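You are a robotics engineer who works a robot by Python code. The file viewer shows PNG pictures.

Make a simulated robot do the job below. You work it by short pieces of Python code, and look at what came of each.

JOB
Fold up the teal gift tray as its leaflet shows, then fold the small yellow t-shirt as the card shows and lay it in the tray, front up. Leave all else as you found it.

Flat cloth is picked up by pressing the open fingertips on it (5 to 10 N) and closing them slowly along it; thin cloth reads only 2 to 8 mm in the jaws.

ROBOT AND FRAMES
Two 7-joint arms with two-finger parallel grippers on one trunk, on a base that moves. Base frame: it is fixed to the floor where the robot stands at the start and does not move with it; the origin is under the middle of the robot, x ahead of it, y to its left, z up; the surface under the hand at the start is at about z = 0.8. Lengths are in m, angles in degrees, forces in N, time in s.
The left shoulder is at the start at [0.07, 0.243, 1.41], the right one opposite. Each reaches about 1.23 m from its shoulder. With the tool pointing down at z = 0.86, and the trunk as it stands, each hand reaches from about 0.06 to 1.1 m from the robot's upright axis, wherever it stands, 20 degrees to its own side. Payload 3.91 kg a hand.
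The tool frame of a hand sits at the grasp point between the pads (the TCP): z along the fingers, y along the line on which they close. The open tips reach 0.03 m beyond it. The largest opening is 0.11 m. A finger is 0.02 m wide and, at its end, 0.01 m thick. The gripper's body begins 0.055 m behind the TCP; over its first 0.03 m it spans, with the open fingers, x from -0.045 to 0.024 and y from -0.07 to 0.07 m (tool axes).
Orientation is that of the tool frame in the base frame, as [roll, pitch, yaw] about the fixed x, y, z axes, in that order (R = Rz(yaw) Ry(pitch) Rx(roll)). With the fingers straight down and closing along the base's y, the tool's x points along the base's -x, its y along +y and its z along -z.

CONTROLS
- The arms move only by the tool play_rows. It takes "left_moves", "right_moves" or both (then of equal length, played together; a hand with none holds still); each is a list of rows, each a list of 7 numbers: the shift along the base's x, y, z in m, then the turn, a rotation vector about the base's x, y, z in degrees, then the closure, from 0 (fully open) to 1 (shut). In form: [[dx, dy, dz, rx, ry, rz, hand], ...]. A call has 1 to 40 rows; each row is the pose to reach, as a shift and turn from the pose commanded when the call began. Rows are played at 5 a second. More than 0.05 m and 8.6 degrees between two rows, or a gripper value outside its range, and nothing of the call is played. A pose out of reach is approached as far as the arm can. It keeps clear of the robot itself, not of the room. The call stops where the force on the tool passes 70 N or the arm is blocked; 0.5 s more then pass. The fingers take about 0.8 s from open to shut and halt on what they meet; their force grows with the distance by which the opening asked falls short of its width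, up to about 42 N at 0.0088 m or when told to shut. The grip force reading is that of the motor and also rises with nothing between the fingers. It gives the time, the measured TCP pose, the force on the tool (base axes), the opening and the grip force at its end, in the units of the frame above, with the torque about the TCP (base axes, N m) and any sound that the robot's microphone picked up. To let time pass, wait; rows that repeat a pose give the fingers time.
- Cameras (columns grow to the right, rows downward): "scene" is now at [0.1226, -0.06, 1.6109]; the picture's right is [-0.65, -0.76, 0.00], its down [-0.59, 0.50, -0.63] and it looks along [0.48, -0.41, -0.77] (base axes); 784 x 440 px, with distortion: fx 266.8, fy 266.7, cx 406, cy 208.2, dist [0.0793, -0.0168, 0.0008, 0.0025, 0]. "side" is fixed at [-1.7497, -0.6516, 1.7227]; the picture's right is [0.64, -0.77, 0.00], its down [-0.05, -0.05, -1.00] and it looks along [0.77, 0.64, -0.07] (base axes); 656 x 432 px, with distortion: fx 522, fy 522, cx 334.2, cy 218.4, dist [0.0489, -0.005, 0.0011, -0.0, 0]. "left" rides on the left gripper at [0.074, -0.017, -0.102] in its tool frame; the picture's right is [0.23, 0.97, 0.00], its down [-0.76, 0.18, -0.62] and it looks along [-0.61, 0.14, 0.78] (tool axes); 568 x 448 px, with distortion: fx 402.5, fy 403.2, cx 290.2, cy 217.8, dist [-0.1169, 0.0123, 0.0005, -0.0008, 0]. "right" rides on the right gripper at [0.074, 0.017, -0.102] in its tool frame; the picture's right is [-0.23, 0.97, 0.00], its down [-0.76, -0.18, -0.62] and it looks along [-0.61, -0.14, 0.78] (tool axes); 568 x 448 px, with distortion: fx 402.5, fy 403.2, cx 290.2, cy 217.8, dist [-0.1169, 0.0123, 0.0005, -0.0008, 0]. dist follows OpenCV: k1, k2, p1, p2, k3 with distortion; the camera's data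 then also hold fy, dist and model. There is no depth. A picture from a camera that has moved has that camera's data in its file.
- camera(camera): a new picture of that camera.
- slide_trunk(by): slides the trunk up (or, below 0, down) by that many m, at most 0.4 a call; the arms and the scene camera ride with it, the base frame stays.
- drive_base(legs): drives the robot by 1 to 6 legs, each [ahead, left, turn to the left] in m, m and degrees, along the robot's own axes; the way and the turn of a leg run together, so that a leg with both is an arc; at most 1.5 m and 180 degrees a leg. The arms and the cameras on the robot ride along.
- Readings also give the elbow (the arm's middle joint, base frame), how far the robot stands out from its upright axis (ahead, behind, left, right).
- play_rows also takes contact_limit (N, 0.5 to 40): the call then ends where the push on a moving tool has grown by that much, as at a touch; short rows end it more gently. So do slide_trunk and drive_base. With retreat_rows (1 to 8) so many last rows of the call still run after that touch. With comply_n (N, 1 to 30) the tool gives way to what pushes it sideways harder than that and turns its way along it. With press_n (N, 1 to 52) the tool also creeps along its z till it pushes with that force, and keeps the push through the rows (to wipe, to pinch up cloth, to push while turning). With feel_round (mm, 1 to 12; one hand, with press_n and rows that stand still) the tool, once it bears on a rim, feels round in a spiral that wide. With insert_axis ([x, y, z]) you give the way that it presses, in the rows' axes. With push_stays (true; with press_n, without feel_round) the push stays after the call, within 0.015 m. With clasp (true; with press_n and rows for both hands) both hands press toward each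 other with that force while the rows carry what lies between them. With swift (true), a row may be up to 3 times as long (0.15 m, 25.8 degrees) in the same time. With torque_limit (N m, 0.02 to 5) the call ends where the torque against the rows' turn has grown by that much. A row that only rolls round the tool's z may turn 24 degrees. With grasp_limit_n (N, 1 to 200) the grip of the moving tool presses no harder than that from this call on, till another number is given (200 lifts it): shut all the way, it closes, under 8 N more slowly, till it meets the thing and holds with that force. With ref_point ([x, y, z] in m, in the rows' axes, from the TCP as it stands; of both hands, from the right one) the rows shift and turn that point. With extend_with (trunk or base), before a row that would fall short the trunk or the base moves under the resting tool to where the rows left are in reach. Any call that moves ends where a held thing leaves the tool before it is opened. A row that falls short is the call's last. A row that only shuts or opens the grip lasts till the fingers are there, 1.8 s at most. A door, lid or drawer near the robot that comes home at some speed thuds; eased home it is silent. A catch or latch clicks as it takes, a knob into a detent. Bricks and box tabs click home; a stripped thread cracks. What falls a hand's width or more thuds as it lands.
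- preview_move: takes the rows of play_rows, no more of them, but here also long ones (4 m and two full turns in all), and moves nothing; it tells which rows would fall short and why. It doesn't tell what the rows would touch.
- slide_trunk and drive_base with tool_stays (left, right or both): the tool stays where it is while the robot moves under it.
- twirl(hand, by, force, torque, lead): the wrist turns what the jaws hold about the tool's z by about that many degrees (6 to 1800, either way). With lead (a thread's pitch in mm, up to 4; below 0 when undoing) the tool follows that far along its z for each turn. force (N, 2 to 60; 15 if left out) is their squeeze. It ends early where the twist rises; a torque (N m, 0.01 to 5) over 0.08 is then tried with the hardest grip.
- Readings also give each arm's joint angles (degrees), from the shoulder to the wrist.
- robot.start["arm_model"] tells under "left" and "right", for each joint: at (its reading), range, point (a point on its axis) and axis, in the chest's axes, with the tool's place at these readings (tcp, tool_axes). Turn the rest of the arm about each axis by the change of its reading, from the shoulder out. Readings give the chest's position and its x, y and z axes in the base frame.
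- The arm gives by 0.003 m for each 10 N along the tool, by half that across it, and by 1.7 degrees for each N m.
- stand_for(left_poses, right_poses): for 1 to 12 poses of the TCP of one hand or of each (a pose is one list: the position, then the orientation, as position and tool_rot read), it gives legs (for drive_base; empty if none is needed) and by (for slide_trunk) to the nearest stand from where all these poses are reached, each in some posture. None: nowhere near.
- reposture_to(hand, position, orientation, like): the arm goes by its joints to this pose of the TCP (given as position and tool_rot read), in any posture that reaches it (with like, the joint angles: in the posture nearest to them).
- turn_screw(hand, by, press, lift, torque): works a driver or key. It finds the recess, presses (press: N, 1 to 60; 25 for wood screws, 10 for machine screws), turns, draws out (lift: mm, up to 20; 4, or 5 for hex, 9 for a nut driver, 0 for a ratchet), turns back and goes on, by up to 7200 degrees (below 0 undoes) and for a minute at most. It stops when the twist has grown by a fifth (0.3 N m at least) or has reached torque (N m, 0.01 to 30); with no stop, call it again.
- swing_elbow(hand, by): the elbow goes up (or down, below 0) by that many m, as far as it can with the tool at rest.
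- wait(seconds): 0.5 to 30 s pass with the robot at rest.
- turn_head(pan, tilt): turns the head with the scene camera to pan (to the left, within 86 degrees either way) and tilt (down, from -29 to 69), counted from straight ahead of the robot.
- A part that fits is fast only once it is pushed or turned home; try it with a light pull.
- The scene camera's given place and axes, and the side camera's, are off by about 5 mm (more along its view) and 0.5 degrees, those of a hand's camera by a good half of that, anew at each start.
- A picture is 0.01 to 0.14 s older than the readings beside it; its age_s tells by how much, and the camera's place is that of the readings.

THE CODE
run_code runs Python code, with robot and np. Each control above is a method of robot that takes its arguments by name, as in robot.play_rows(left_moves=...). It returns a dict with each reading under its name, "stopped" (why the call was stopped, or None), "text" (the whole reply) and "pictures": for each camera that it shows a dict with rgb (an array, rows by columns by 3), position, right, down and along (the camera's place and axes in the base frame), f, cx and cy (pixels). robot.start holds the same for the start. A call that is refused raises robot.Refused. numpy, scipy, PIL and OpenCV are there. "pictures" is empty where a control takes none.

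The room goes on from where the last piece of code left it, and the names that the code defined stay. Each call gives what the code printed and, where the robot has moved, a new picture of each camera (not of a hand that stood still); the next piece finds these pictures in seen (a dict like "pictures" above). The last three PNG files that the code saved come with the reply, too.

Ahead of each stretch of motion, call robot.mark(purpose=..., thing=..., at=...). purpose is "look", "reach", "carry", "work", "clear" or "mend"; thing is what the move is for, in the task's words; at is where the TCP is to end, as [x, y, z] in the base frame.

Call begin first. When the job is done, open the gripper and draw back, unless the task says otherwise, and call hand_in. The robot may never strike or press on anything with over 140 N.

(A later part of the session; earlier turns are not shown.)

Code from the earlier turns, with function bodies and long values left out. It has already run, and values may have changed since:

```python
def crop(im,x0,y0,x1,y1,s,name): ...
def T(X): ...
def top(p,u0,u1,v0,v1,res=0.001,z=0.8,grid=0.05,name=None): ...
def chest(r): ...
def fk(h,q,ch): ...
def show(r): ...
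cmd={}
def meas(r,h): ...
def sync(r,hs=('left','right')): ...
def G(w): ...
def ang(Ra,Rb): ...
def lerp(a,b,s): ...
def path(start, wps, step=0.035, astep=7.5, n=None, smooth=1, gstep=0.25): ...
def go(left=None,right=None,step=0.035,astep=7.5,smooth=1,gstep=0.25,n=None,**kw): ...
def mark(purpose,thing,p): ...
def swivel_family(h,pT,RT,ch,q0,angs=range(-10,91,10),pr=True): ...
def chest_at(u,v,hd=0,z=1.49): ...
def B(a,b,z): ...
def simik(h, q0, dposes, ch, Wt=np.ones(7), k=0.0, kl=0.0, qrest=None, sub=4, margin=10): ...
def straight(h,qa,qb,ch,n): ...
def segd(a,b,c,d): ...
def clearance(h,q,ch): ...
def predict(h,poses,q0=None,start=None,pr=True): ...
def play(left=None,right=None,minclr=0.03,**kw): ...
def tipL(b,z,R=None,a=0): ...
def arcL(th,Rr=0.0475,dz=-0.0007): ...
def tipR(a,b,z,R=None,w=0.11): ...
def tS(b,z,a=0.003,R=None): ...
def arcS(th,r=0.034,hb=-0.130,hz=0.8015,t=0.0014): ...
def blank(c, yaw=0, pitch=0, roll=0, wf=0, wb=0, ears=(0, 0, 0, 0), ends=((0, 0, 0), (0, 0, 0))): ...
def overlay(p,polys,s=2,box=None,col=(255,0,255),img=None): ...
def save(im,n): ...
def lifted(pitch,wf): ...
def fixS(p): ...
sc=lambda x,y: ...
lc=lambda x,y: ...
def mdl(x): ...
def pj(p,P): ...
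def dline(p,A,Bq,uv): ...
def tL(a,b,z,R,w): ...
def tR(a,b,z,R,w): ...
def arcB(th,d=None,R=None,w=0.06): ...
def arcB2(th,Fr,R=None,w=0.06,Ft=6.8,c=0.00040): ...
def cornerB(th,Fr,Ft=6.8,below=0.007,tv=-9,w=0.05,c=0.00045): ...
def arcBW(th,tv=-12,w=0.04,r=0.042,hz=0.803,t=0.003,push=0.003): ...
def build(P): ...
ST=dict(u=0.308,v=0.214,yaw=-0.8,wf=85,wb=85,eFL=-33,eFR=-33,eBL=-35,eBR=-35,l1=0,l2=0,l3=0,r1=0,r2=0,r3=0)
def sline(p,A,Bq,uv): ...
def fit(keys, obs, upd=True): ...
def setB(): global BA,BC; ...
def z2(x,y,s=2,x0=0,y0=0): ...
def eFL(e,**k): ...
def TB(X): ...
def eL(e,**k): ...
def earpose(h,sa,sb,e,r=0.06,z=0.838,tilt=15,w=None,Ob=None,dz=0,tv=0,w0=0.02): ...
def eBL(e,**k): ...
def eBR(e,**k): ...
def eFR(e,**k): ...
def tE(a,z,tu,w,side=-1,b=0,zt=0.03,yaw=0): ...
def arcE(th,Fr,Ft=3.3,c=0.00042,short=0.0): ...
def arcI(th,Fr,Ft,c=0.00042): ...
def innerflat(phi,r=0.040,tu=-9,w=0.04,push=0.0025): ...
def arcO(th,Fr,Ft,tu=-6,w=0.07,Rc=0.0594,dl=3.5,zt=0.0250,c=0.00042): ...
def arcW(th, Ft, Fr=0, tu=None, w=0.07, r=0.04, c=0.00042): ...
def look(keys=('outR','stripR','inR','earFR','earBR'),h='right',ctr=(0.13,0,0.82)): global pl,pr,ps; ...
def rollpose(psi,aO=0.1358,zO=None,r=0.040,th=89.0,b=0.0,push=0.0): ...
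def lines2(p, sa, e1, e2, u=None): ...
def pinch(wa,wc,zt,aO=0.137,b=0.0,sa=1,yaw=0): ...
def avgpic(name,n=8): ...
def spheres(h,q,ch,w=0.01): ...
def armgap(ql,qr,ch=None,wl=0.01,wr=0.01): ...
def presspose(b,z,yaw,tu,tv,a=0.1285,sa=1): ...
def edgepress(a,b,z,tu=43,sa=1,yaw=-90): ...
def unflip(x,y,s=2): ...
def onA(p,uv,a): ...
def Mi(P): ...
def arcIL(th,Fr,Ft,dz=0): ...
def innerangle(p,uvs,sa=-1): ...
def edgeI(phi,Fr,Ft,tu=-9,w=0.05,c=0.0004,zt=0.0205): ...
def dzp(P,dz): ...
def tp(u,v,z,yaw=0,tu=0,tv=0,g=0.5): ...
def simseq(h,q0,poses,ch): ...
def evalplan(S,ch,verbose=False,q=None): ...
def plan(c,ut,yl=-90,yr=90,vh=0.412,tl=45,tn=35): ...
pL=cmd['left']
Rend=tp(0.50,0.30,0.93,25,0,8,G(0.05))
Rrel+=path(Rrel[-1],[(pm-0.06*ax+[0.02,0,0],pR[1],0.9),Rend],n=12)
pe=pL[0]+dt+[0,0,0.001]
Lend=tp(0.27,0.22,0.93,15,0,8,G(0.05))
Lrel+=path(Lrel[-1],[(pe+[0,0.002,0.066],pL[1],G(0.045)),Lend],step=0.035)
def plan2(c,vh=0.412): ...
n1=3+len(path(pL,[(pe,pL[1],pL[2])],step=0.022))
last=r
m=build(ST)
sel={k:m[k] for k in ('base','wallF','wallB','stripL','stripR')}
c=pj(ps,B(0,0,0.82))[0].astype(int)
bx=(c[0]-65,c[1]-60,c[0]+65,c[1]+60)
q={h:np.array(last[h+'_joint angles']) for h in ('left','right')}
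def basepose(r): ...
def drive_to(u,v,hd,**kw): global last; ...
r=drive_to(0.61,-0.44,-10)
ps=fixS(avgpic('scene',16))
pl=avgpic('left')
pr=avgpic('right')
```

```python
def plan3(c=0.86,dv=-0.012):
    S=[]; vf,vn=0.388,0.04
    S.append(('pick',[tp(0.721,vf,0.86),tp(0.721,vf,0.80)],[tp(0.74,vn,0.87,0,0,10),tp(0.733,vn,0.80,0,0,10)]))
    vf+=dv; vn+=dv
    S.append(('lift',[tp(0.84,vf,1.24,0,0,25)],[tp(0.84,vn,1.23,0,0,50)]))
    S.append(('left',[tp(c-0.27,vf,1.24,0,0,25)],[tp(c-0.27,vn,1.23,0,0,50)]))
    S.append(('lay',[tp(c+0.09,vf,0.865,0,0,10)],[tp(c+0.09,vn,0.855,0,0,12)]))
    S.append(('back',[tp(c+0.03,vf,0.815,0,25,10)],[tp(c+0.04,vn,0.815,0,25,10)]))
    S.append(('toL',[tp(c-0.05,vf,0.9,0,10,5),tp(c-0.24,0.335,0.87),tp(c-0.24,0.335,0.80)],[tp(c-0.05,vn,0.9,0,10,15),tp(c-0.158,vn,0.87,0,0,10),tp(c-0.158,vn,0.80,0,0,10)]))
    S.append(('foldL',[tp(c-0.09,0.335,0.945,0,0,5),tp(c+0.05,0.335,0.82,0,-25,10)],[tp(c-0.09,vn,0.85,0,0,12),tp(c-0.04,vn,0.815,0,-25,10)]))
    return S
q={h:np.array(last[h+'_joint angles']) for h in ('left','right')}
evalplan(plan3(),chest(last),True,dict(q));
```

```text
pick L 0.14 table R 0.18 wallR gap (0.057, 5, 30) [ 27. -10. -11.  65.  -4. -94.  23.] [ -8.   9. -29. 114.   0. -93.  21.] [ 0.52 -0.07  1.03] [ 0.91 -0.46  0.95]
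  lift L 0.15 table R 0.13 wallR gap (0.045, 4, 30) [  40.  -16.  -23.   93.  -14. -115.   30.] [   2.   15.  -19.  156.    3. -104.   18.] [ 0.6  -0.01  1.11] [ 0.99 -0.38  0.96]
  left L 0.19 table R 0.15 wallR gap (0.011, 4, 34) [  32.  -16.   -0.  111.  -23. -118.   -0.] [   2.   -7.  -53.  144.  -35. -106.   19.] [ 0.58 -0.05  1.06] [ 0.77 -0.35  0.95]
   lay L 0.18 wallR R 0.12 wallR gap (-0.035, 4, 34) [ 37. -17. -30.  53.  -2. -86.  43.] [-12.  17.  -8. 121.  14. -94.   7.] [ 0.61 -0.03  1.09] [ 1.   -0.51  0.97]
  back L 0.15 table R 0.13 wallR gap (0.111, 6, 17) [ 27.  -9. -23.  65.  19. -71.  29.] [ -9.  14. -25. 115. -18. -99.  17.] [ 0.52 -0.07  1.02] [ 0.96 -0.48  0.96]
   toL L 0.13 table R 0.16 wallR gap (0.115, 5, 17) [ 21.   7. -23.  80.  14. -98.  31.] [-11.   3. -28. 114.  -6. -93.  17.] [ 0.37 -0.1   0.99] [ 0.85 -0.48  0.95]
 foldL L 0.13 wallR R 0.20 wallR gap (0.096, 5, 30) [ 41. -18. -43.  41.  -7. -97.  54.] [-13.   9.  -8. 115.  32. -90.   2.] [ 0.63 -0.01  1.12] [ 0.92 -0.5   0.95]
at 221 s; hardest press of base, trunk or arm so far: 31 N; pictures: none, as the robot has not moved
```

```python
def plan3(c=0.86,dv=-0.012,tvn=35,tun=-25,tvf=30,tuf=10,dvh=0.03):
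    S=[]; vf,vn=0.388,0.04
    S.append(('pick',[tp(0.721,vf,0.86),tp(0.721,vf,0.80)],[tp(0.74,vn,0.87,0,0,10),tp(0.733,vn,0.80,0,0,10)]))
    vf+=dv; vn+=dv
    S.append(('lift',[tp(0.82,vf+dvh,1.23,0,tuf,tvf)],[tp(0.82,vn+dvh,1.22,0,tun,tvn)]))
    S.append(('left',[tp(c-0.27,vf,1.23,0,tuf,tvf)],[tp(c-0.27,vn,1.22,0,tun,tvn)]))
    S.append(('lay',[tp(c+0.09,vf,0.865,0,5,10)],[tp(c+0.09,vn,0.855,0,0,12)]))
    S.append(('back',[tp(c+0.03,vf,0.815,0,25,10)],[tp(c+0.04,vn,0.815,0,25,10)]))
    S.append(('toL',[tp(c-0.05,vf,0.9,0,10,5),tp(c-0.24,0.335,0.87),tp(c-0.24,0.335,0.80)],[tp(c-0.05,vn,0.9,0,10,15),tp(c-0.158,vn,0.87,0,0,10),tp(c-0.158,vn,0.80,0,0,10)]))
    S.append(('foldL',[tp(c-0.09,0.335,0.945,0,0,5),tp(c+0.05,0.335,0.82,0,-25,10)],[tp(c-0.09,vn,0.85,0,0,12),tp(c-0.04,vn,0.815,0,-25,10)]))
    return S
ch=chest(last)
fam=swivel_family('left',cmd['left'][0],cmd['left'][1],ch,q['left'],range(0,51,10))
for vb in (-0.438,-0.50):
  for sw in (2,3,4):
    for tvn,tun in ((35,-25),(25,-35),(45,-35),(20,-10)):
        qq={'left':fam[sw][1],'right':q['right']}
        c2=chest_at(0.61,vb,-9.7,1.48); S=plan3(tvn=tvn,tun=tun)
        import io,contextlib
        b=io.StringIO()
        with contextlib.redirect_stdout(b): o=evalplan(S,c2,True,dict(qq))
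        A_=np.array([x[1:] for x in o]); ls=b.getvalue().split('\n')
        print(vb,fam[sw][0],tvn,tun,'L %.2f R %.2f gap %.3f q4min %.0f'%tuple(A_.min(0)),ls[1][ls[1].index('['):])
```

```text
0 [  25.   -5.  -12.   85.    2. -103.   -0.] [ 0.48 -0.08  1.01]
10 [  27.    1.  -19.   85.   11. -102.    7.] [ 0.43 -0.06  1.01]
20 [  29.    7.  -27.   85.   19. -100.   14.] [ 0.38 -0.03  1.03]
30 [ 33.  13. -35.  85.  27. -98.  20.] [ 0.34 -0.    1.05]
40 [ 37.  18. -44.  85.  35. -94.  26.] [0.3  0.03 1.08]
50 [ 42.  22. -53.  85.  42. -90.  32.] [0.27 0.06 1.11]
-0.438 20 35 -25 L 0.13 R -0.07 gap 0.072 q4min 37 [  41.   -5.  -28.   95.    5. -104.   38.] [   9.   15.   -7.  146.   43. -108.   23.] [0.5  0.03 1.1 ] [ 1.01 -0.33  0.97]
-0.438 20 25 -35 L 0.13 R -0.06 gap 0.072 q4min 37 [  41.   -5.  -28.   95.    5. -104.   38.] [  12.   21.   -6.  140.   62. -106.   31.] [0.5  0.03 1.1 ] [ 1.06 -0.31  0.99]
-0.438 20 45 -35 L 0.13 R 0.06 gap 0.072 q4min 37 [  41.   -5.  -28.   95.    5. -104.   38.] [  2.  14.  -1. 145.  52. -94.  11.] [0.5  0.03 1.1 ] [ 0.99 -0.38  0.96]
-0.438 20 20 -10 L 0.13 R -0.21 gap 0.072 q4min 37 [  41.   -5.  -28.   95.    5. -104.   38.] [  30.   36.  -32.  142.   53. -112.   55.] [0.5  0.03 1.1 ] [ 1.19 -0.22  1.11]
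-0.438 30 35 -25 L 0.13 R -0.07 gap 0.072 q4min 37 [  45.    1.  -34.   95.   13. -103.   45.] [   9.   15.   -7.  146.   43. -108.   23.] [0.46 0.06 1.12] [ 1.01 -0.33  0.97]
-0.438 30 25 -35 L 0.13 R -0.06 gap 0.072 q4min 37 [  45.    1.  -34.   95.   13. -103.   45.] [  12.   21.   -6.  140.   62. -106.   31.] [0.46 0.06 1.12] [ 1.06 -0.31  0.99]
-0.438 30 45 -35 L 0.13 R 0.06 gap 0.072 q4min 37 [  45.    1.  -34.   95.   13. -103.   45.] [  2.  14.  -1. 145.  52. -94.  11.] [0.46 0.06 1.12] [ 0.99 -0.38  0.96]
-0.438 30 20 -10 L 0.13 R -0.21 gap 0.072 q4min 37 [  45.    1.  -34.   95.   13. -103.   45.] [  30.   36.  -32.  142.   53. -112.   55.] [0.46 0.06 1.12] [ 1.19 -0.22  1.11]
-0.438 40 35 -25 L 0.11 R -0.07 gap 0.072 q4min 37 [  49.    6.  -42.   95.   21. -101.   53.] [   9.   15.   -7.  146.   43. -108.   23.] [0.41 0.09 1.15] [ 1.01 -0.33  0.97]
-0.438 40 25 -35 L 0.11 R -0.06 gap 0.072 q4min 37 [  49.    6.  -42.   95.   21. -101.   53.] [  12.   21.   -6.  140.   62. -106.   31.] [0.41 0.09 1.15] [ 1.06 -0.31  0.99]
-0.438 40 45 -35 L 0.11 R 0.06 gap 0.072 q4min 37 [  49.    6.  -42.   95.   21. -101.   53.] [  2.  14.  -1. 145.  52. -94.  11.] [0.41 0.09 1.15] [ 0.99 -0.38  0.96]
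-0.438 40 20 -10 L 0.11 R -0.21 gap 0.072 q4min 37 [  49.    6.  -42.   95.   21. -101.   53.] [  30.   36.  -32.  142.   53. -112.   55.] [0.41 0.09 1.15] [ 1.19 -0.22  1.11]
-0.5 20 35 -25 L 0.16 R -0.01 gap -0.019 q4min 29 [  46.   -5.  -26.   86.    7. -100.   36.] [  13.   12.   -7.  138.   41. -108.   19.] [ 0.51 -0.01  1.13] [ 0.98 -0.34  0.98]
-0.5 20 25 -35 L 0.16 R -0.03 gap -0.019 q4min 29 [  46.   -5.  -26.   86.    7. -100.   36.] [  17.   18.   -8.  133.   59. -106.   29.] [ 0.51 -0.01  1.13] [ 1.04 -0.33  1.  ]
-0.5 20 45 -35 L 0.16 R 0.09 gap -0.019 q4min 29 [  46.   -5.  -26.   86.    7. -100.   36.] [  8.  10.  -1. 138.  49. -96.   8.] [ 0.51 -0.01  1.13] [ 0.96 -0.39  0.96]
-0.5 20 20 -10 L 0.16 R -0.18 gap -0.019 q4min 29 [  46.   -5.  -26.   86.    7. -100.   36.] [  32.   31.  -31.  135.   50. -112.   49.] [ 0.51 -0.01  1.13] [ 1.16 -0.25  1.1 ]
-0.5 30 35 -25 L 0.14 R -0.01 gap -0.019 q4min 29 [ 49.   1. -33.  86.  15. -98.  43.] [  13.   12.   -7.  138.   41. -108.   19.] [0.46 0.02 1.15] [ 0.98 -0.34  0.98]
-0.5 30 25 -35 L 0.14 R -0.03 gap -0.019 q4min 29 [ 49.   1. -33.  86.  15. -98.  43.] [  17.   18.   -8.  133.   59. -106.   29.] [0.46 0.02 1.15] [ 1.04 -0.33  1.  ]
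-0.5 30 45 -35 L 0.14 R 0.09 gap -0.019 q4min 29 [ 49.   1. -33.  86.  15. -98.  43.] [  8.  10.  -1. 138.  49. -96.   8.] [0.46 0.02 1.15] [ 0.96 -0.39  0.96]
-0.5 30 20 -10 L 0.14 R -0.18 gap -0.019 q4min 29 [ 49.   1. -33.  86.  15. -98.  43.] [  32.   31.  -31.  135.   50. -112.   49.] [0.46 0.02 1.15] [ 1.16 -0.25  1.1 ]
-0.5 40 35 -25 L 0.12 R -0.01 gap -0.014 q4min 29 [ 53.   6. -41.  86.  22. -96.  49.] [  13.   12.   -7.  138.   41. -108.   19.] [0.42 0.05 1.18] [ 0.98 -0.34  0.98]
-0.5 40 25 -35 L 0.12 R -0.03 gap -0.014 q4min 29 [ 53.   6. -41.  86.  22. -96.  49.] [  17.   18.   -8.  133.   59. -106.   29.] [0.42 0.05 1.18] [ 1.04 -0.33  1.  ]
-0.5 40 45 -35 L 0.12 R 0.09 gap -0.014 q4min 29 [ 53.   6. -41.  86.  22. -96.  49.] [  8.  10.  -1. 138.  49. -96.   8.] [0.42 0.05 1.18] [ 0.96 -0.39  0.96]
-0.5 40 20 -10 L 0.12 R -0.18 gap -0.014 q4min 29 [ 53.   6. -41.  86.  22. -96.  49.] [  32.   31.  -31.  135.   50. -112.   49.] [0.42 0.05 1.18] [ 1.16 -0.25  1.1 ]
at 221 s; hardest press of base, trunk or arm so far: 31 N; pictures: none, as the robot has not moved
```

```python
for sw in (1,2,3):
    for tvn,tun in ((10,-70),(25,-60),(35,-55),(20,-75),(30,-65)):
        qq={'left':fam[sw][1],'right':q['right']}
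        S=plan3(tvn=tvn,tun=tun,dvh=0.0)
        b=io.StringIO()
        with contextlib.redirect_stdout(b): o=evalplan(S,ch,True,dict(qq))
        A_=np.array([x[1:] for x in o]); ls=b.getvalue().split('\n')
        print(fam[sw][0],tvn,tun,'L %.2f R %.2f gap %.3f q4min %.0f'%tuple(A_.min(0)),ls[1][ls[1].index('] [')+1:]); print('      ',ls[2][ls[2].index('['):])
```

```text
10 10 -70 L 0.13 R 0.00 gap 0.072 q4min 41  [   4.   12.    7.  132.   94. -105.   33.] [ 0.56 -0.02  1.07] [ 0.98 -0.35  0.96]
       [  30.    1.   -9.  115.    6. -113.   20.] [  3.  -1. -18. 135.  69. -97.  39.] [ 0.43 -0.03  1.03] [ 0.85 -0.34  0.95]
10 25 -60 L 0.13 R 0.04 gap 0.072 q4min 41  [   3.   11.    7.  137.   82. -105.   21.] [ 0.56 -0.02  1.07] [ 0.97 -0.36  0.96]
       [  30.    1.   -9.  115.    6. -113.   20.] [  3.  -1. -20. 140.  55. -98.  28.] [ 0.43 -0.03  1.03] [ 0.84 -0.34  0.94]
10 35 -55 L 0.13 R 0.07 gap 0.072 q4min 41  [   1.   11.    7.  140.   76. -101.   13.] [ 0.56 -0.02  1.07] [ 0.97 -0.38  0.95]
       [  30.    1.   -9.  115.    6. -113.   20.] [  1.  -2. -22. 143.  46. -95.  20.] [ 0.43 -0.03  1.03] [ 0.84 -0.36  0.94]
10 20 -75 L 0.13 R 0.05 gap 0.072 q4min 41  [   3.    8.   10.  131.   95. -105.   22.] [ 0.56 -0.02  1.07] [ 0.94 -0.36  0.95]
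       [  30.    1.   -9.  115.    6. -113.   20.] [ -0.  -5. -14. 135.  70. -96.  25.] [ 0.43 -0.03  1.03] [ 0.81 -0.37  0.94]
10 30 -65 L 0.13 R 0.07 gap 0.072 q4min 41  [   2.    8.    9.  136.   86. -104.   14.] [ 0.56 -0.02  1.07] [ 0.95 -0.37  0.95]
       [  30.    1.   -9.  115.    6. -113.   20.] [ -0.  -4. -17. 139.  58. -96.  19.] [ 0.43 -0.03  1.03] [ 0.81 -0.37  0.94]
20 10 -70 L 0.13 R 0.00 gap 0.072 q4min 41  [   4.   12.    7.  132.   94. -105.   33.] [0.5  0.02 1.08] [ 0.98 -0.35  0.96]
       [  34.   15.  -20.  115.   20. -110.   36.] [  3.  -1. -18. 135.  69. -97.  39.] [0.31 0.01 1.06] [ 0.85 -0.34  0.95]
20 25 -60 L 0.13 R 0.04 gap 0.072 q4min 41  [   3.   11.    7.  137.   82. -105.   21.] [0.5  0.02 1.08] [ 0.97 -0.36  0.96]
       [  34.   15.  -20.  115.   20. -110.   36.] [  3.  -1. -20. 140.  55. -98.  28.] [0.31 0.01 1.06] [ 0.84 -0.34  0.94]
20 35 -55 L 0.13 R 0.07 gap 0.072 q4min 41  [   1.   11.    7.  140.   76. -101.   13.] [0.5  0.02 1.08] [ 0.97 -0.38  0.95]
       [  34.   15.  -20.  115.   20. -110.   36.] [  1.  -2. -22. 143.  46. -95.  20.] [0.31 0.01 1.06] [ 0.84 -0.36  0.94]
20 20 -75 L 0.13 R 0.05 gap 0.072 q4min 41  [   3.    8.   10.  131.   95. -105.   22.] [0.5  0.02 1.08] [ 0.94 -0.36  0.95]
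       [  34.   15.  -20.  115.   20. -110.   36.] [ -0.  -5. -14. 135.  70. -96.  25.] [0.31 0.01 1.06] [ 0.81 -0.37  0.94]
20 30 -65 L 0.13 R 0.07 gap 0.072 q4min 41  [   2.    8.    9.  136.   86. -104.   14.] [0.5  0.02 1.08] [ 0.95 -0.37  0.95]
       [  34.   15.  -20.  115.   20. -110.   36.] [ -0.  -4. -17. 139.  58. -96.  19.] [0.31 0.01 1.06] [ 0.81 -0.37  0.94]
30 10 -70 L 0.12 R 0.00 gap 0.072 q4min 41  [   4.   12.    7.  132.   94. -105.   33.] [0.45 0.06 1.1 ] [ 0.98 -0.35  0.96]
       [  37.   22.  -26.  115.   27. -106.   43.] [  3.  -1. -18. 135.  69. -97.  39.] [0.25 0.03 1.09] [ 0.85 -0.34  0.95]
30 25 -60 L 0.12 R 0.04 gap 0.072 q4min 41  [   3.   11.    7.  137.   82. -105.   21.] [0.45 0.06 1.1 ] [ 0.97 -0.36  0.96]
       [  37.   22.  -26.  115.   27. -106.   43.] [  3.  -1. -20. 140.  55. -98.  28.] [0.25 0.03 1.09] [ 0.84 -0.34  0.94]
30 35 -55 L 0.12 R 0.07 gap 0.072 q4min 41  [   1.   11.    7.  140.   76. -101.   13.] [0.45 0.06 1.1 ] [ 0.97 -0.38  0.95]
       [  37.   22.  -26.  115.   27. -106.   43.] [  1.  -2. -22. 143.  46. -95.  20.] [0.25 0.03 1.09] [ 0.84 -0.36  0.94]
30 20 -75 L 0.12 R 0.05 gap 0.072 q4min 41  [   3.    8.   10.  131.   95. -105.   22.] [0.45 0.06 1.1 ] [ 0.94 -0.36  0.95]
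       [  37.   22.  -26.  115.   27. -106.   43.] [ -0.  -5. -14. 135.  70. -96.  25.] [0.25 0.03 1.09] [ 0.81 -0.37  0.94]
30 30 -65 L 0.12 R 0.07 gap 0.072 q4min 41  [   2.    8.    9.  136.   86. -104.   14.] [0.45 0.06 1.1 ] [ 0.95 -0.37  0.95]
       [  37.   22.  -26.  115.   27. -106.   43.] [ -0.  -4. -17. 139.  58. -96.  19.] [0.25 0.03 1.09] [ 0.81 -0.37  0.94]
at 221 s; hardest press of base, trunk or arm so far: 31 N; pictures: none, as the robot has not moved
```

```python
g4=G(0.042)
Lw=[tp(0.71,0.388,0.88,0,0,0,g4),tp(0.721,0.386,0.84,0,0,0,g4)]
Rw=[tp(0.76,0.07,0.88,0,0,10,g4),tp(0.735,0.04,0.84,0,0,10,g4)]
mark('reach','small yellow t-shirt: left shoulder and left hem corner',Rw[-1][0])
r=go(left=Lw,right=Rw,step=0.035)
pl=avgpic('left'); pr=avgpic('right')
save(np.hstack([top(pl,0.62,0.86,0.28,0.50,0.0004,0.803,0.02),top(pr,0.62,0.86,-0.06,0.16,0.0004,0.803,0.02)]),'t.png')
```

```text
pred left min clr 0.136 table at [ 0.46 -0.08  1.01] end el [ 0.52 -0.08  1.02] [ 26.  -9. -11.  72.  -4. -99.  23.]
  pred right min clr 0.184 wallR at [ 0.94 -0.21  0.99] end el [ 0.91 -0.46  0.95] [ -7.   9. -30. 119.  -0. -98.  22.]
stopped: None | t 224.0
left T [0.721  0.3864 0.87  ] z [ 0.  0. -1.] y [-1. -0. -0.] F [-0.2  0.   0.3] M [-0.01 -0.04 -0.01] w 0.0427 g 0.0 el [ 0.52 -0.08  1.02] q [ 27 -10 -11  71  -4 -99  23]
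right T [0.7344 0.0347 0.8696] z [ 0.    0.17 -0.99] y [-1. -0. -0.] F [-0.4 -0.3 -0.2] M [ 0.04 -0.05  0.  ] w 0.041 g 0.1 el [ 0.9  -0.46  0.94] q [ -8   7 -29 118  -1 -98  20]
  > left joints allow a turn about the tool's z of: [230.0, 0.0]
  > right joints allow a turn about the tool's z of: [30.0, -290.0]
  > hardest press of base, trunk or arm so far: 31 N
  > stops so far: 2
at 224 s; hardest press of base, trunk or arm so far: 31 N; pictures: scene, right, left, side, t.png
```

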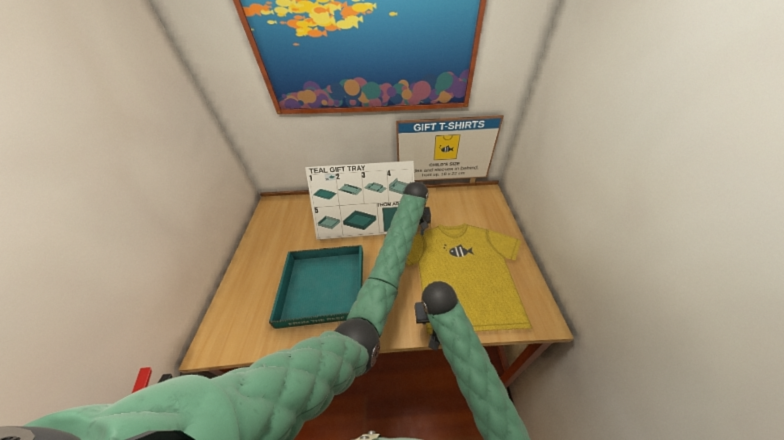

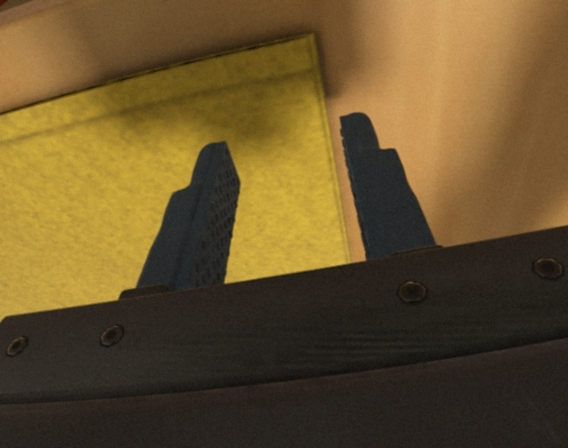

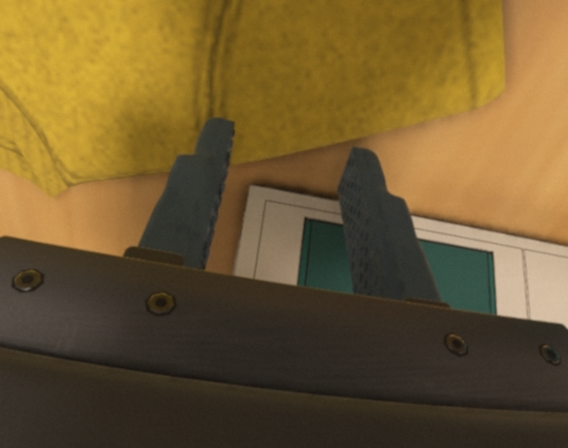

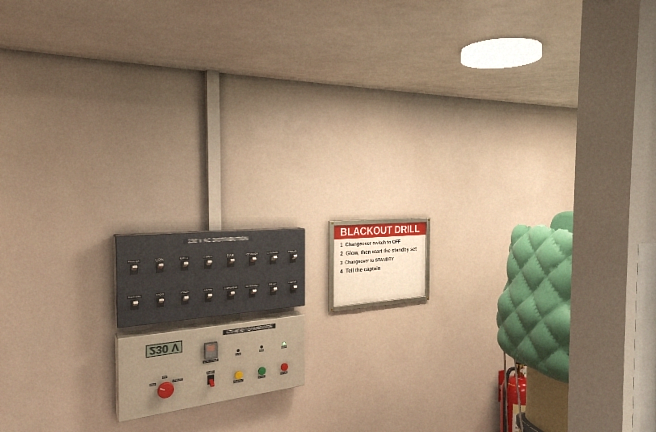

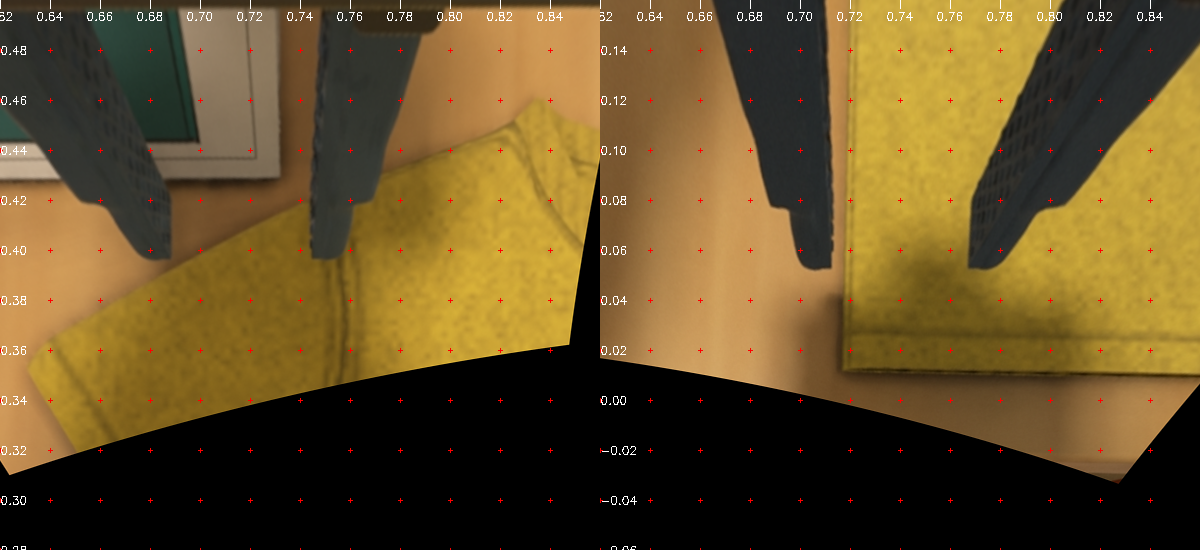

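```python
def pinch_rows(P,w0,shift=(0,0,0),n=6,hold=3,tail=2):
    p,R,_=P; out=[(p,R,G(w0))]*hold
    for i in range(1,n+1): out.append((p+np.array(shift)*i/n,R,G(w0*(1-i/n))))
    return out+[out[-1]]*tail
PL=tp(0.722,0.388,0.808,0,0,0,g4); PR=tp(0.7285,0.031,0.809,0,0,10,g4)
mark('reach','small yellow t-shirt: pinch left shoulder and left hem corner',PR[0])
r=go(left=[PL],right=[PR],step=0.012,quiet=True,grasp_limit_n=200)
r=play(left=pinch_rows(PL,0.042,hold=4),right=pinch_rows(PR,0.042,hold=4),press_n=8)
for h in ('left','right'):
    p_,R_=meas(r,h); print(h,(p_+R_@[0,0,0.03]).round(4))
```

```text
pred left min clr 0.153 table at [ 0.52 -0.08  1.02] end el [ 0.52 -0.08  1.02] [ 27. -10. -10.  67.  -4. -95.  23.]
  pred right min clr 0.221 wallR at [ 0.9  -0.47  0.95] end el [ 0.9  -0.47  0.95] [ -9.   8. -29. 116.  -2. -94.  20.]
stopped: None | t 229.4
left T [0.7224 0.3891 0.8315] z [ 0.  0. -1.] y [-1.  0. -0.] F [0.1 1.2 8.6] M [ 0.   -0.09  0.03] w 0.0037 g 38.9 el [ 0.52 -0.08  1.02] q [ 27 -10 -10  66  -4 -94  23]
right T [0.7286 0.0279 0.8333] z [ 0.    0.17 -0.99] y [-1.  0. -0.] F [ 0.6 -0.3  7.4] M [-0.   -0.11  0.  ] w 0.0034 g 41.7 el [ 0.9  -0.47  0.94] q [ -9   7 -29 115  -2 -94  20]
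  > left joints allow a turn about the tool's z of: [230.0, -10.0]
  > right joints allow a turn about the tool's z of: [30.0, -290.0]
  > hardest press of base, trunk or arm so far: 31 N
  > stops so far: 2
left [0.7225 0.3891 0.8015]
right [0.7287 0.033  0.8037]
at 229 s; hardest press of base, trunk or arm so far: 31 N; pictures: scene, right, left, side
```

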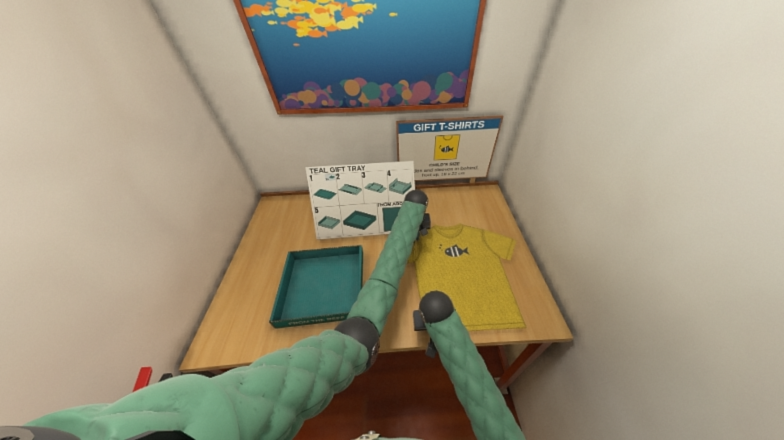

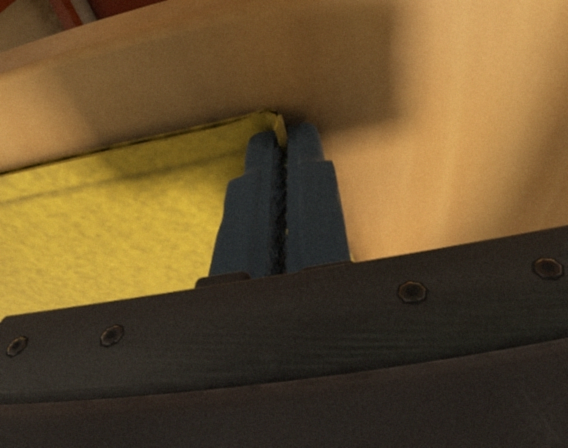

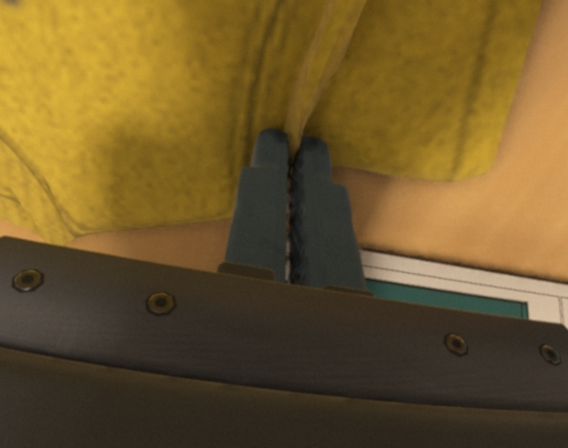

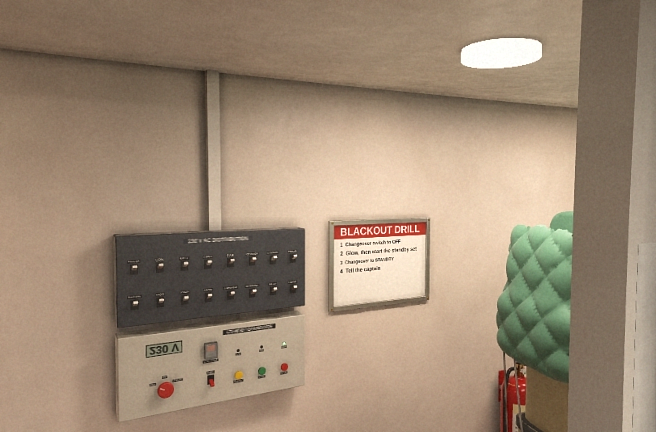

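```python
def pair(u,z,s,vf=0.379,vn=0.026,dz=0.01):
    # s: 0 at the table, 1 at full lift (sets the lean of the hands)
    return tp(u,vf,z,0,12*s,30*s,1.0), tp(u,vn,z-dz,0,-68*s,10+15*s,1.0)
K=[(0.735,0.86,0.05),(0.765,0.97,0.35),(0.775,1.10,0.75),(0.72,1.195,0.97),(0.655,1.222,1.0),(0.60,1.225,1.0)]
Lw=[pair(*k)[0] for k in K]; Rw=[pair(*k)[1] for k in K]
Lw[0]=tp(0.735,0.387,0.86,0,1,2,1.0); Rw[0]=tp(0.738,0.033,0.855,0,-3,11,1.0)
def sync_path(Ls,Rs,n,ease=True,l0=None,r0=None):
    # both hands pass their waypoints together, along a smooth curve with eased ends
    from scipy.interpolate import CubicSpline
    Ls=[l0 or cmd['left']]+Ls; Rs=[r0 or cmd['right']]+Rs
    tipf=lambda P:P[0]+P[1]@[0,0,0.03]
    d=np.r_[0,np.cumsum([max(np.linalg.norm(tipf(a)-tipf(b)),np.linalg.norm(tipf(c)-tipf(e)),ang(a[1],b[1])/250,ang(c[1],e[1])/250,1e-4) for a,b,c,e in zip(Ls,Ls[1:],Rs,Rs[1:])])]
    t=np.linspace(0,1,n+1)[1:]; s=(0.55*(t-np.sin(2*np.pi*t)/(2*np.pi))+0.45*t if ease else t)*d[-1]
    out=[]
    for Ps in (Ls,Rs):
        from scipy.interpolate import PchipInterpolator
        cs=PchipInterpolator(d,np.array([tipf(P) for P in Ps])); o=[]
        for x in s:
            i=min(np.searchsorted(d,x,side='right')-1,len(d)-2); q_=lerp(Ps[i],Ps[i+1],min(1,(x-d[i])/(d[i+1]-d[i])))
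            o.append((cs(min(x,d[-1]))-q_[1]@[0,0,0.03],q_[1],q_[2]))
        out.append(o)
    return out
def check(Lp,Rp):
    cl,trl=predict('left',Lp); cr,trr=predict('right',Rp)
    st=max(np.linalg.norm(a[0]-b[0]) for P,h in ((Lp,'left'),(Rp,'right')) for a,b in zip([cmd[h]]+P,P)); an=max(ang(a[1],b[1]) for P,h in ((Lp,'left'),(Rp,'right')) for a,b in zip([cmd[h]]+P,P))
    print('gap',min(armgap(a,b) for a,b in zip(trl,trr)),'step %.3f turn %.1f'%(st,an),'q6',trl[:,5].min().round(),trr[:,5].min().round(),'q4',trl[:,3].min().round(),trr[:,3].max().round())
    return trl,trr
Lp,Rp=sync_path(Lw,Rw,24)
check(Lp,Rp)
play(left=Lp,right=Rp,preview=True)
```

```text
pred left min clr 0.154 table at [ 0.52 -0.08  1.02] end el [ 0.48 -0.05  1.03] [  30.   -5.   -4.  115.    2. -112.   13.]
  pred right min clr 0.187 wallR at [ 0.89 -0.42  0.94] end el [ 0.78 -0.38  0.95] [  -1.   -8.  -14.  138.   61. -101.   21.]
gap (0.058, 4, 30) step 0.035 turn 7.4 q6 -112.0 -105.0 q4 68.0 138.0
  pred left min clr 0.154 table at [ 0.52 -0.08  1.02] end el [ 0.48 -0.05  1.03] [  30.   -5.   -4.  115.    2. -112.   13.]
  pred right min clr 0.187 wallR at [ 0.89 -0.42  0.94] end el [ 0.78 -0.38  0.95] [  -1.   -8.  -14.  138.   61. -101.   21.]
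every row is in reach
at 230 s; hardest press of base, trunk or arm so far: 31 N; pictures: scene, side
```

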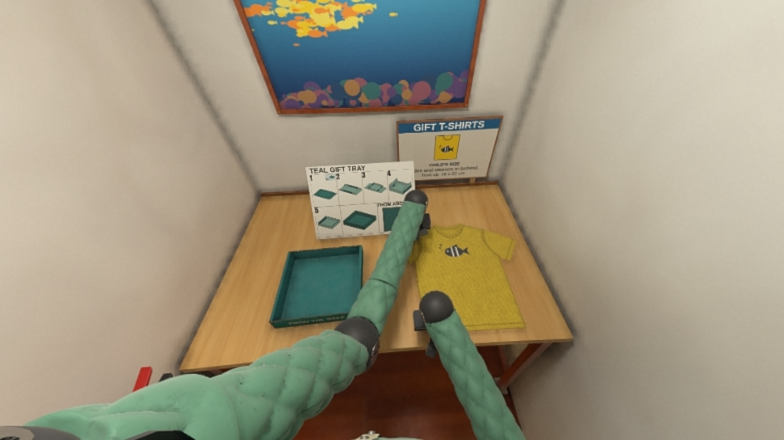

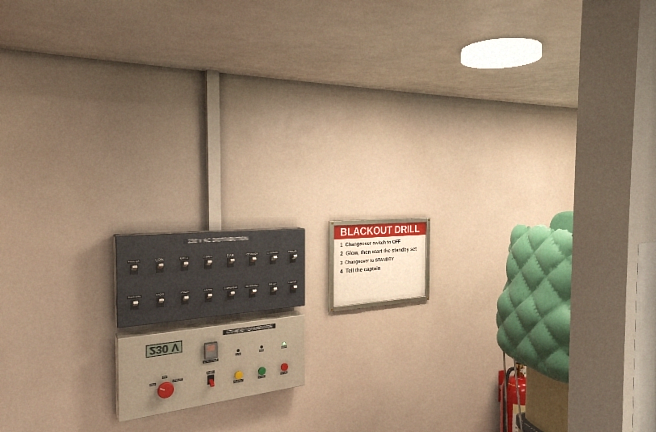

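```python
mark('work','small yellow t-shirt: lift it to turn it face down',Rp[-1][0])
r=play(left=Lp,right=Rp)
ps=fixS(avgpic('scene',8)); pl=avgpic('left',4); pr=avgpic('right',4)
crop(ps['rgb'],280,140,560,380,4,'s.png')
```

```text
pred left min clr 0.154 table at [ 0.52 -0.08  1.02] end el [ 0.48 -0.05  1.03] [  30.   -5.   -4.  115.    2. -112.   13.]
  pred right min clr 0.187 wallR at [ 0.89 -0.42  0.94] end el [ 0.78 -0.38  0.95] [  -1.   -8.  -14.  138.   61. -101.   21.]
stopped: None | t 235.3
left T [0.5936 0.3644 1.2467] z [ 0.2   0.49 -0.85] y [-0.98  0.1  -0.18] F [-0.2  0.7  0.4] M [-0.19  0.02  0.  ] w 0.0037 g 38.2 el [ 0.45 -0.04  1.03] q [  29   -1   -7  115    5 -112   18]
right T [0.6273 0.0205 1.2217] z [-0.93  0.16 -0.34] y [-0.37 -0.39  0.84] F [-0.7  0.2 -0.4] M [ 0.07 -0.15 -0.06] w 0.003 g 42.8 el [ 0.85 -0.37  0.94] q [  0  -1 -18 138  63 -94  23]
  > left joints allow a turn about the tool's z of: [240.0, -30.0]
  > right joints allow a turn about the tool's z of: [30.0, -210.0]
  > hardest press of base, trunk or arm so far: 31 N
  > stops so far: 2
at 236 s; hardest press of base, trunk or arm so far: 31 N; pictures: scene, right, left, side, s.png
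```

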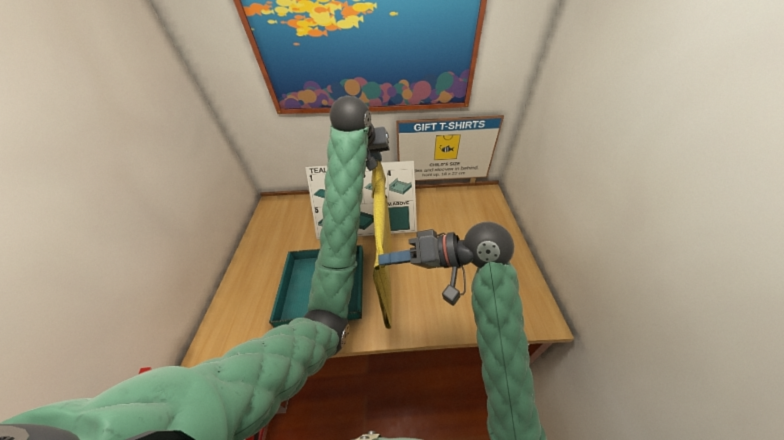

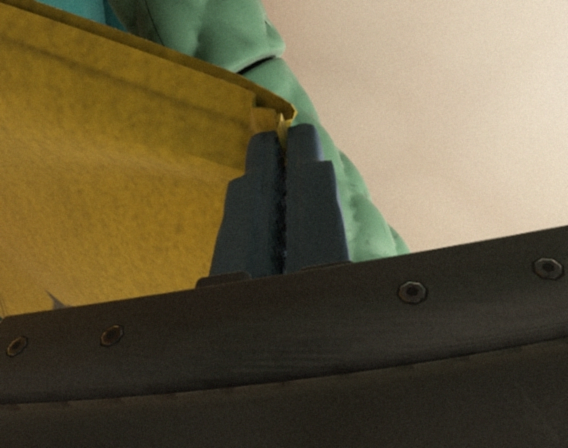

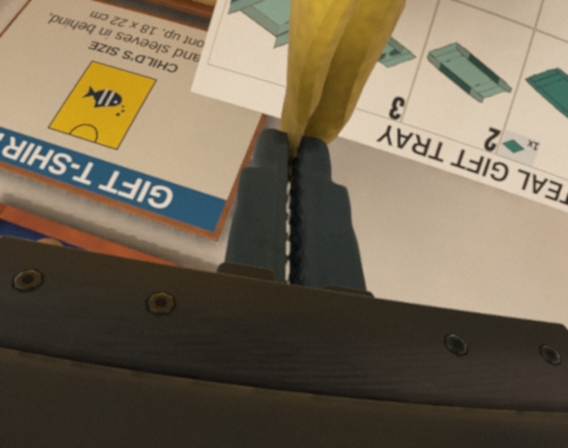

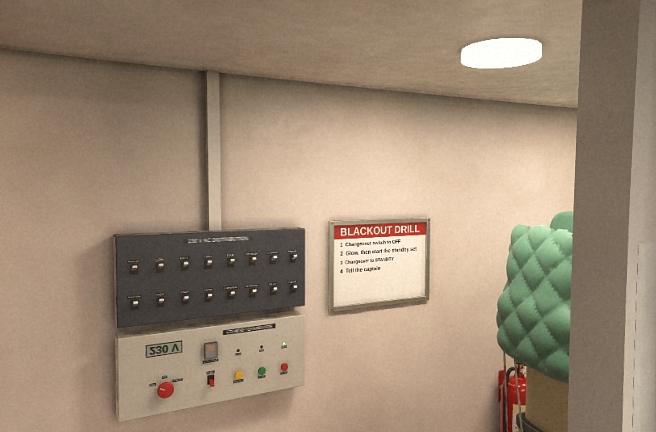

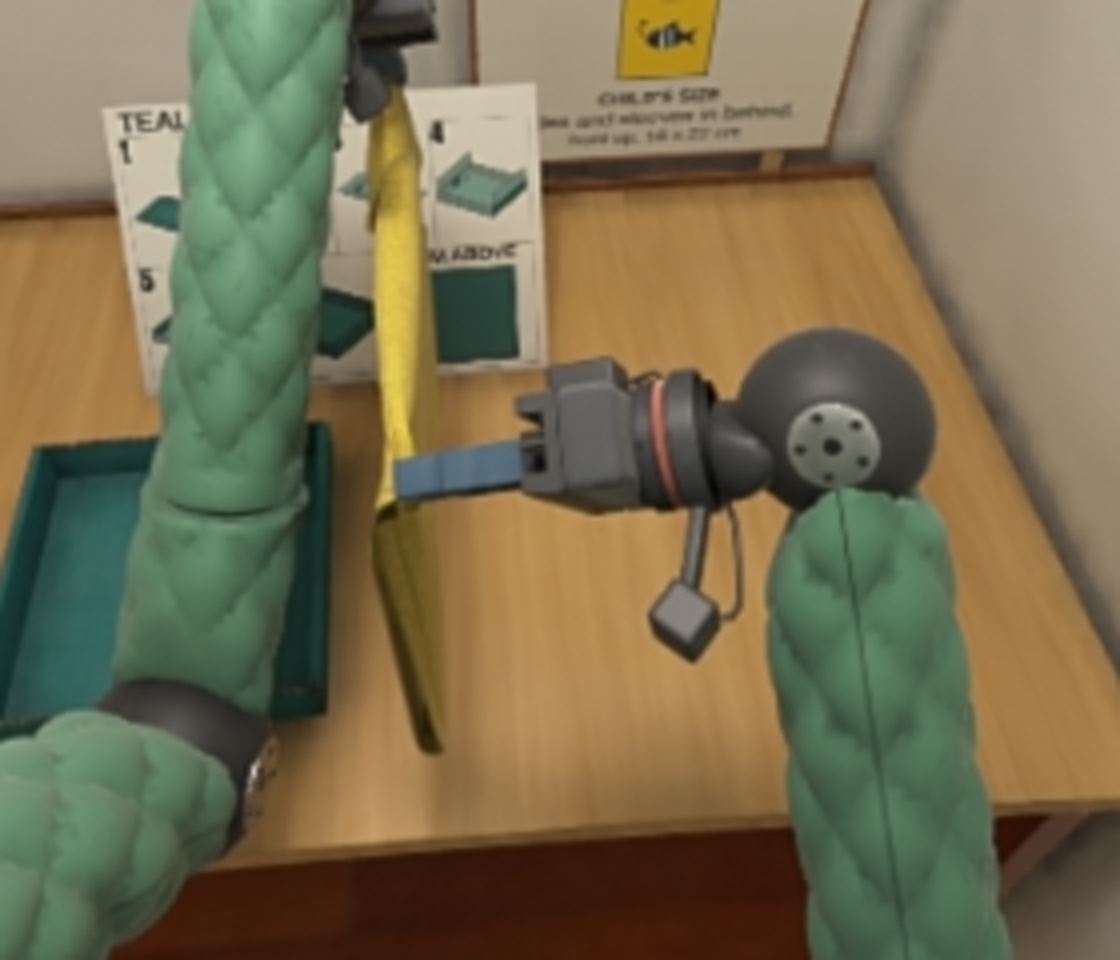

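```python
def pair2(u,z,tun,tvn,s,vf=0.379,vn=0.026,dz=0.01):
    return tp(u,vf,z,0,12*s,10+20*s,1.0), tp(u,vn,z-dz,0,tun,tvn,1.0)
K=[(0.612,1.203,-66,27,1.0),(0.665,1.158,-56,33,0.95),(0.74,1.082,-38,36,0.7),(0.83,0.992,-18,30,0.35),(0.915,0.905,-4,20,0.05)]
Lw=[pair2(*k)[0] for k in K]; Rw=[pair2(*k)[1] for k in K]
Lp,Rp=sync_path(Lw,Rw,20)
trl,trr=check(Lp,Rp)
print(np.array([T(fk('right',x,chest(last))[2][3])[0] for x in trr]).round(2))
mark('work','small yellow t-shirt: lay it face down',Rp[-1][0])
r=play(left=Lp,right=Rp)
ps=fixS(avgpic('scene',8)); pl=avgpic('left',4); pr=avgpic('right',4)
top(ps,0.5,1.1,-0.05,0.55,0.0007,0.803,0.05,'t.png');
```

```text
pred left min clr 0.141 table at [ 0.47 -0.07  1.01] end el [ 0.58 -0.05  1.07] [ 33. -14. -28.  65.  -3. -92.  41.]
  pred right min clr 0.118 wallR at [ 1.   -0.54  0.98] end el [ 1.   -0.54  0.98] [-15.  19. -10. 128.  16. -88.  10.]
gap (0.083, 5, 33) step 0.035 turn 5.7 q6 -111.0 -93.0 q4 65.0 141.0
[0.85 0.85 0.86 0.87 0.89 0.9  0.92 0.93 0.94 0.95 0.96 0.97 0.97 0.98 0.98 0.99 0.99 1.   1.   1.  ]
  pred left min clr 0.141 table at [ 0.47 -0.07  1.01] end el [ 0.58 -0.05  1.07] [ 33. -14. -28.  65.  -3. -92.  41.]
  pred right min clr 0.118 wallR at [ 1.   -0.54  0.98] end el [ 1.   -0.54  0.98] [-15.  19. -10. 128.  16. -88.  10.]
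stopped: None | t 240.9
left T [0.9146 0.3728 0.9296] z [ 0.01  0.19 -0.98] y [-1.    0.   -0.01] F [-0.2  0.2  0.3] M [-0.07 -0.06  0.  ] w 0.0037 g 38.2 el [ 0.57 -0.04  1.07] q [ 34 -13 -30  65   0 -92  42]
right T [0.9171 0.0149 0.92  ] z [-0.08  0.34 -0.94] y [-1.   -0.03  0.07] F [-0.4 -0.3  0.2] M [ 0.05 -0.02  0.02] w 0.003 g 42.0 el [ 1.01 -0.53  0.98] q [-15  19 -10 128  16 -88  10]
  > left joints allow a turn about the tool's z of: [250.0, 0.0]
  > right joints allow a turn about the tool's z of: [50.0, -280.0]
  > hardest press of base, trunk or arm so far: 31 N
  > stops so far: 2
at 241 s; hardest press of base, trunk or arm so far: 31 N; pictures: scene, right, left, side, t.png
```

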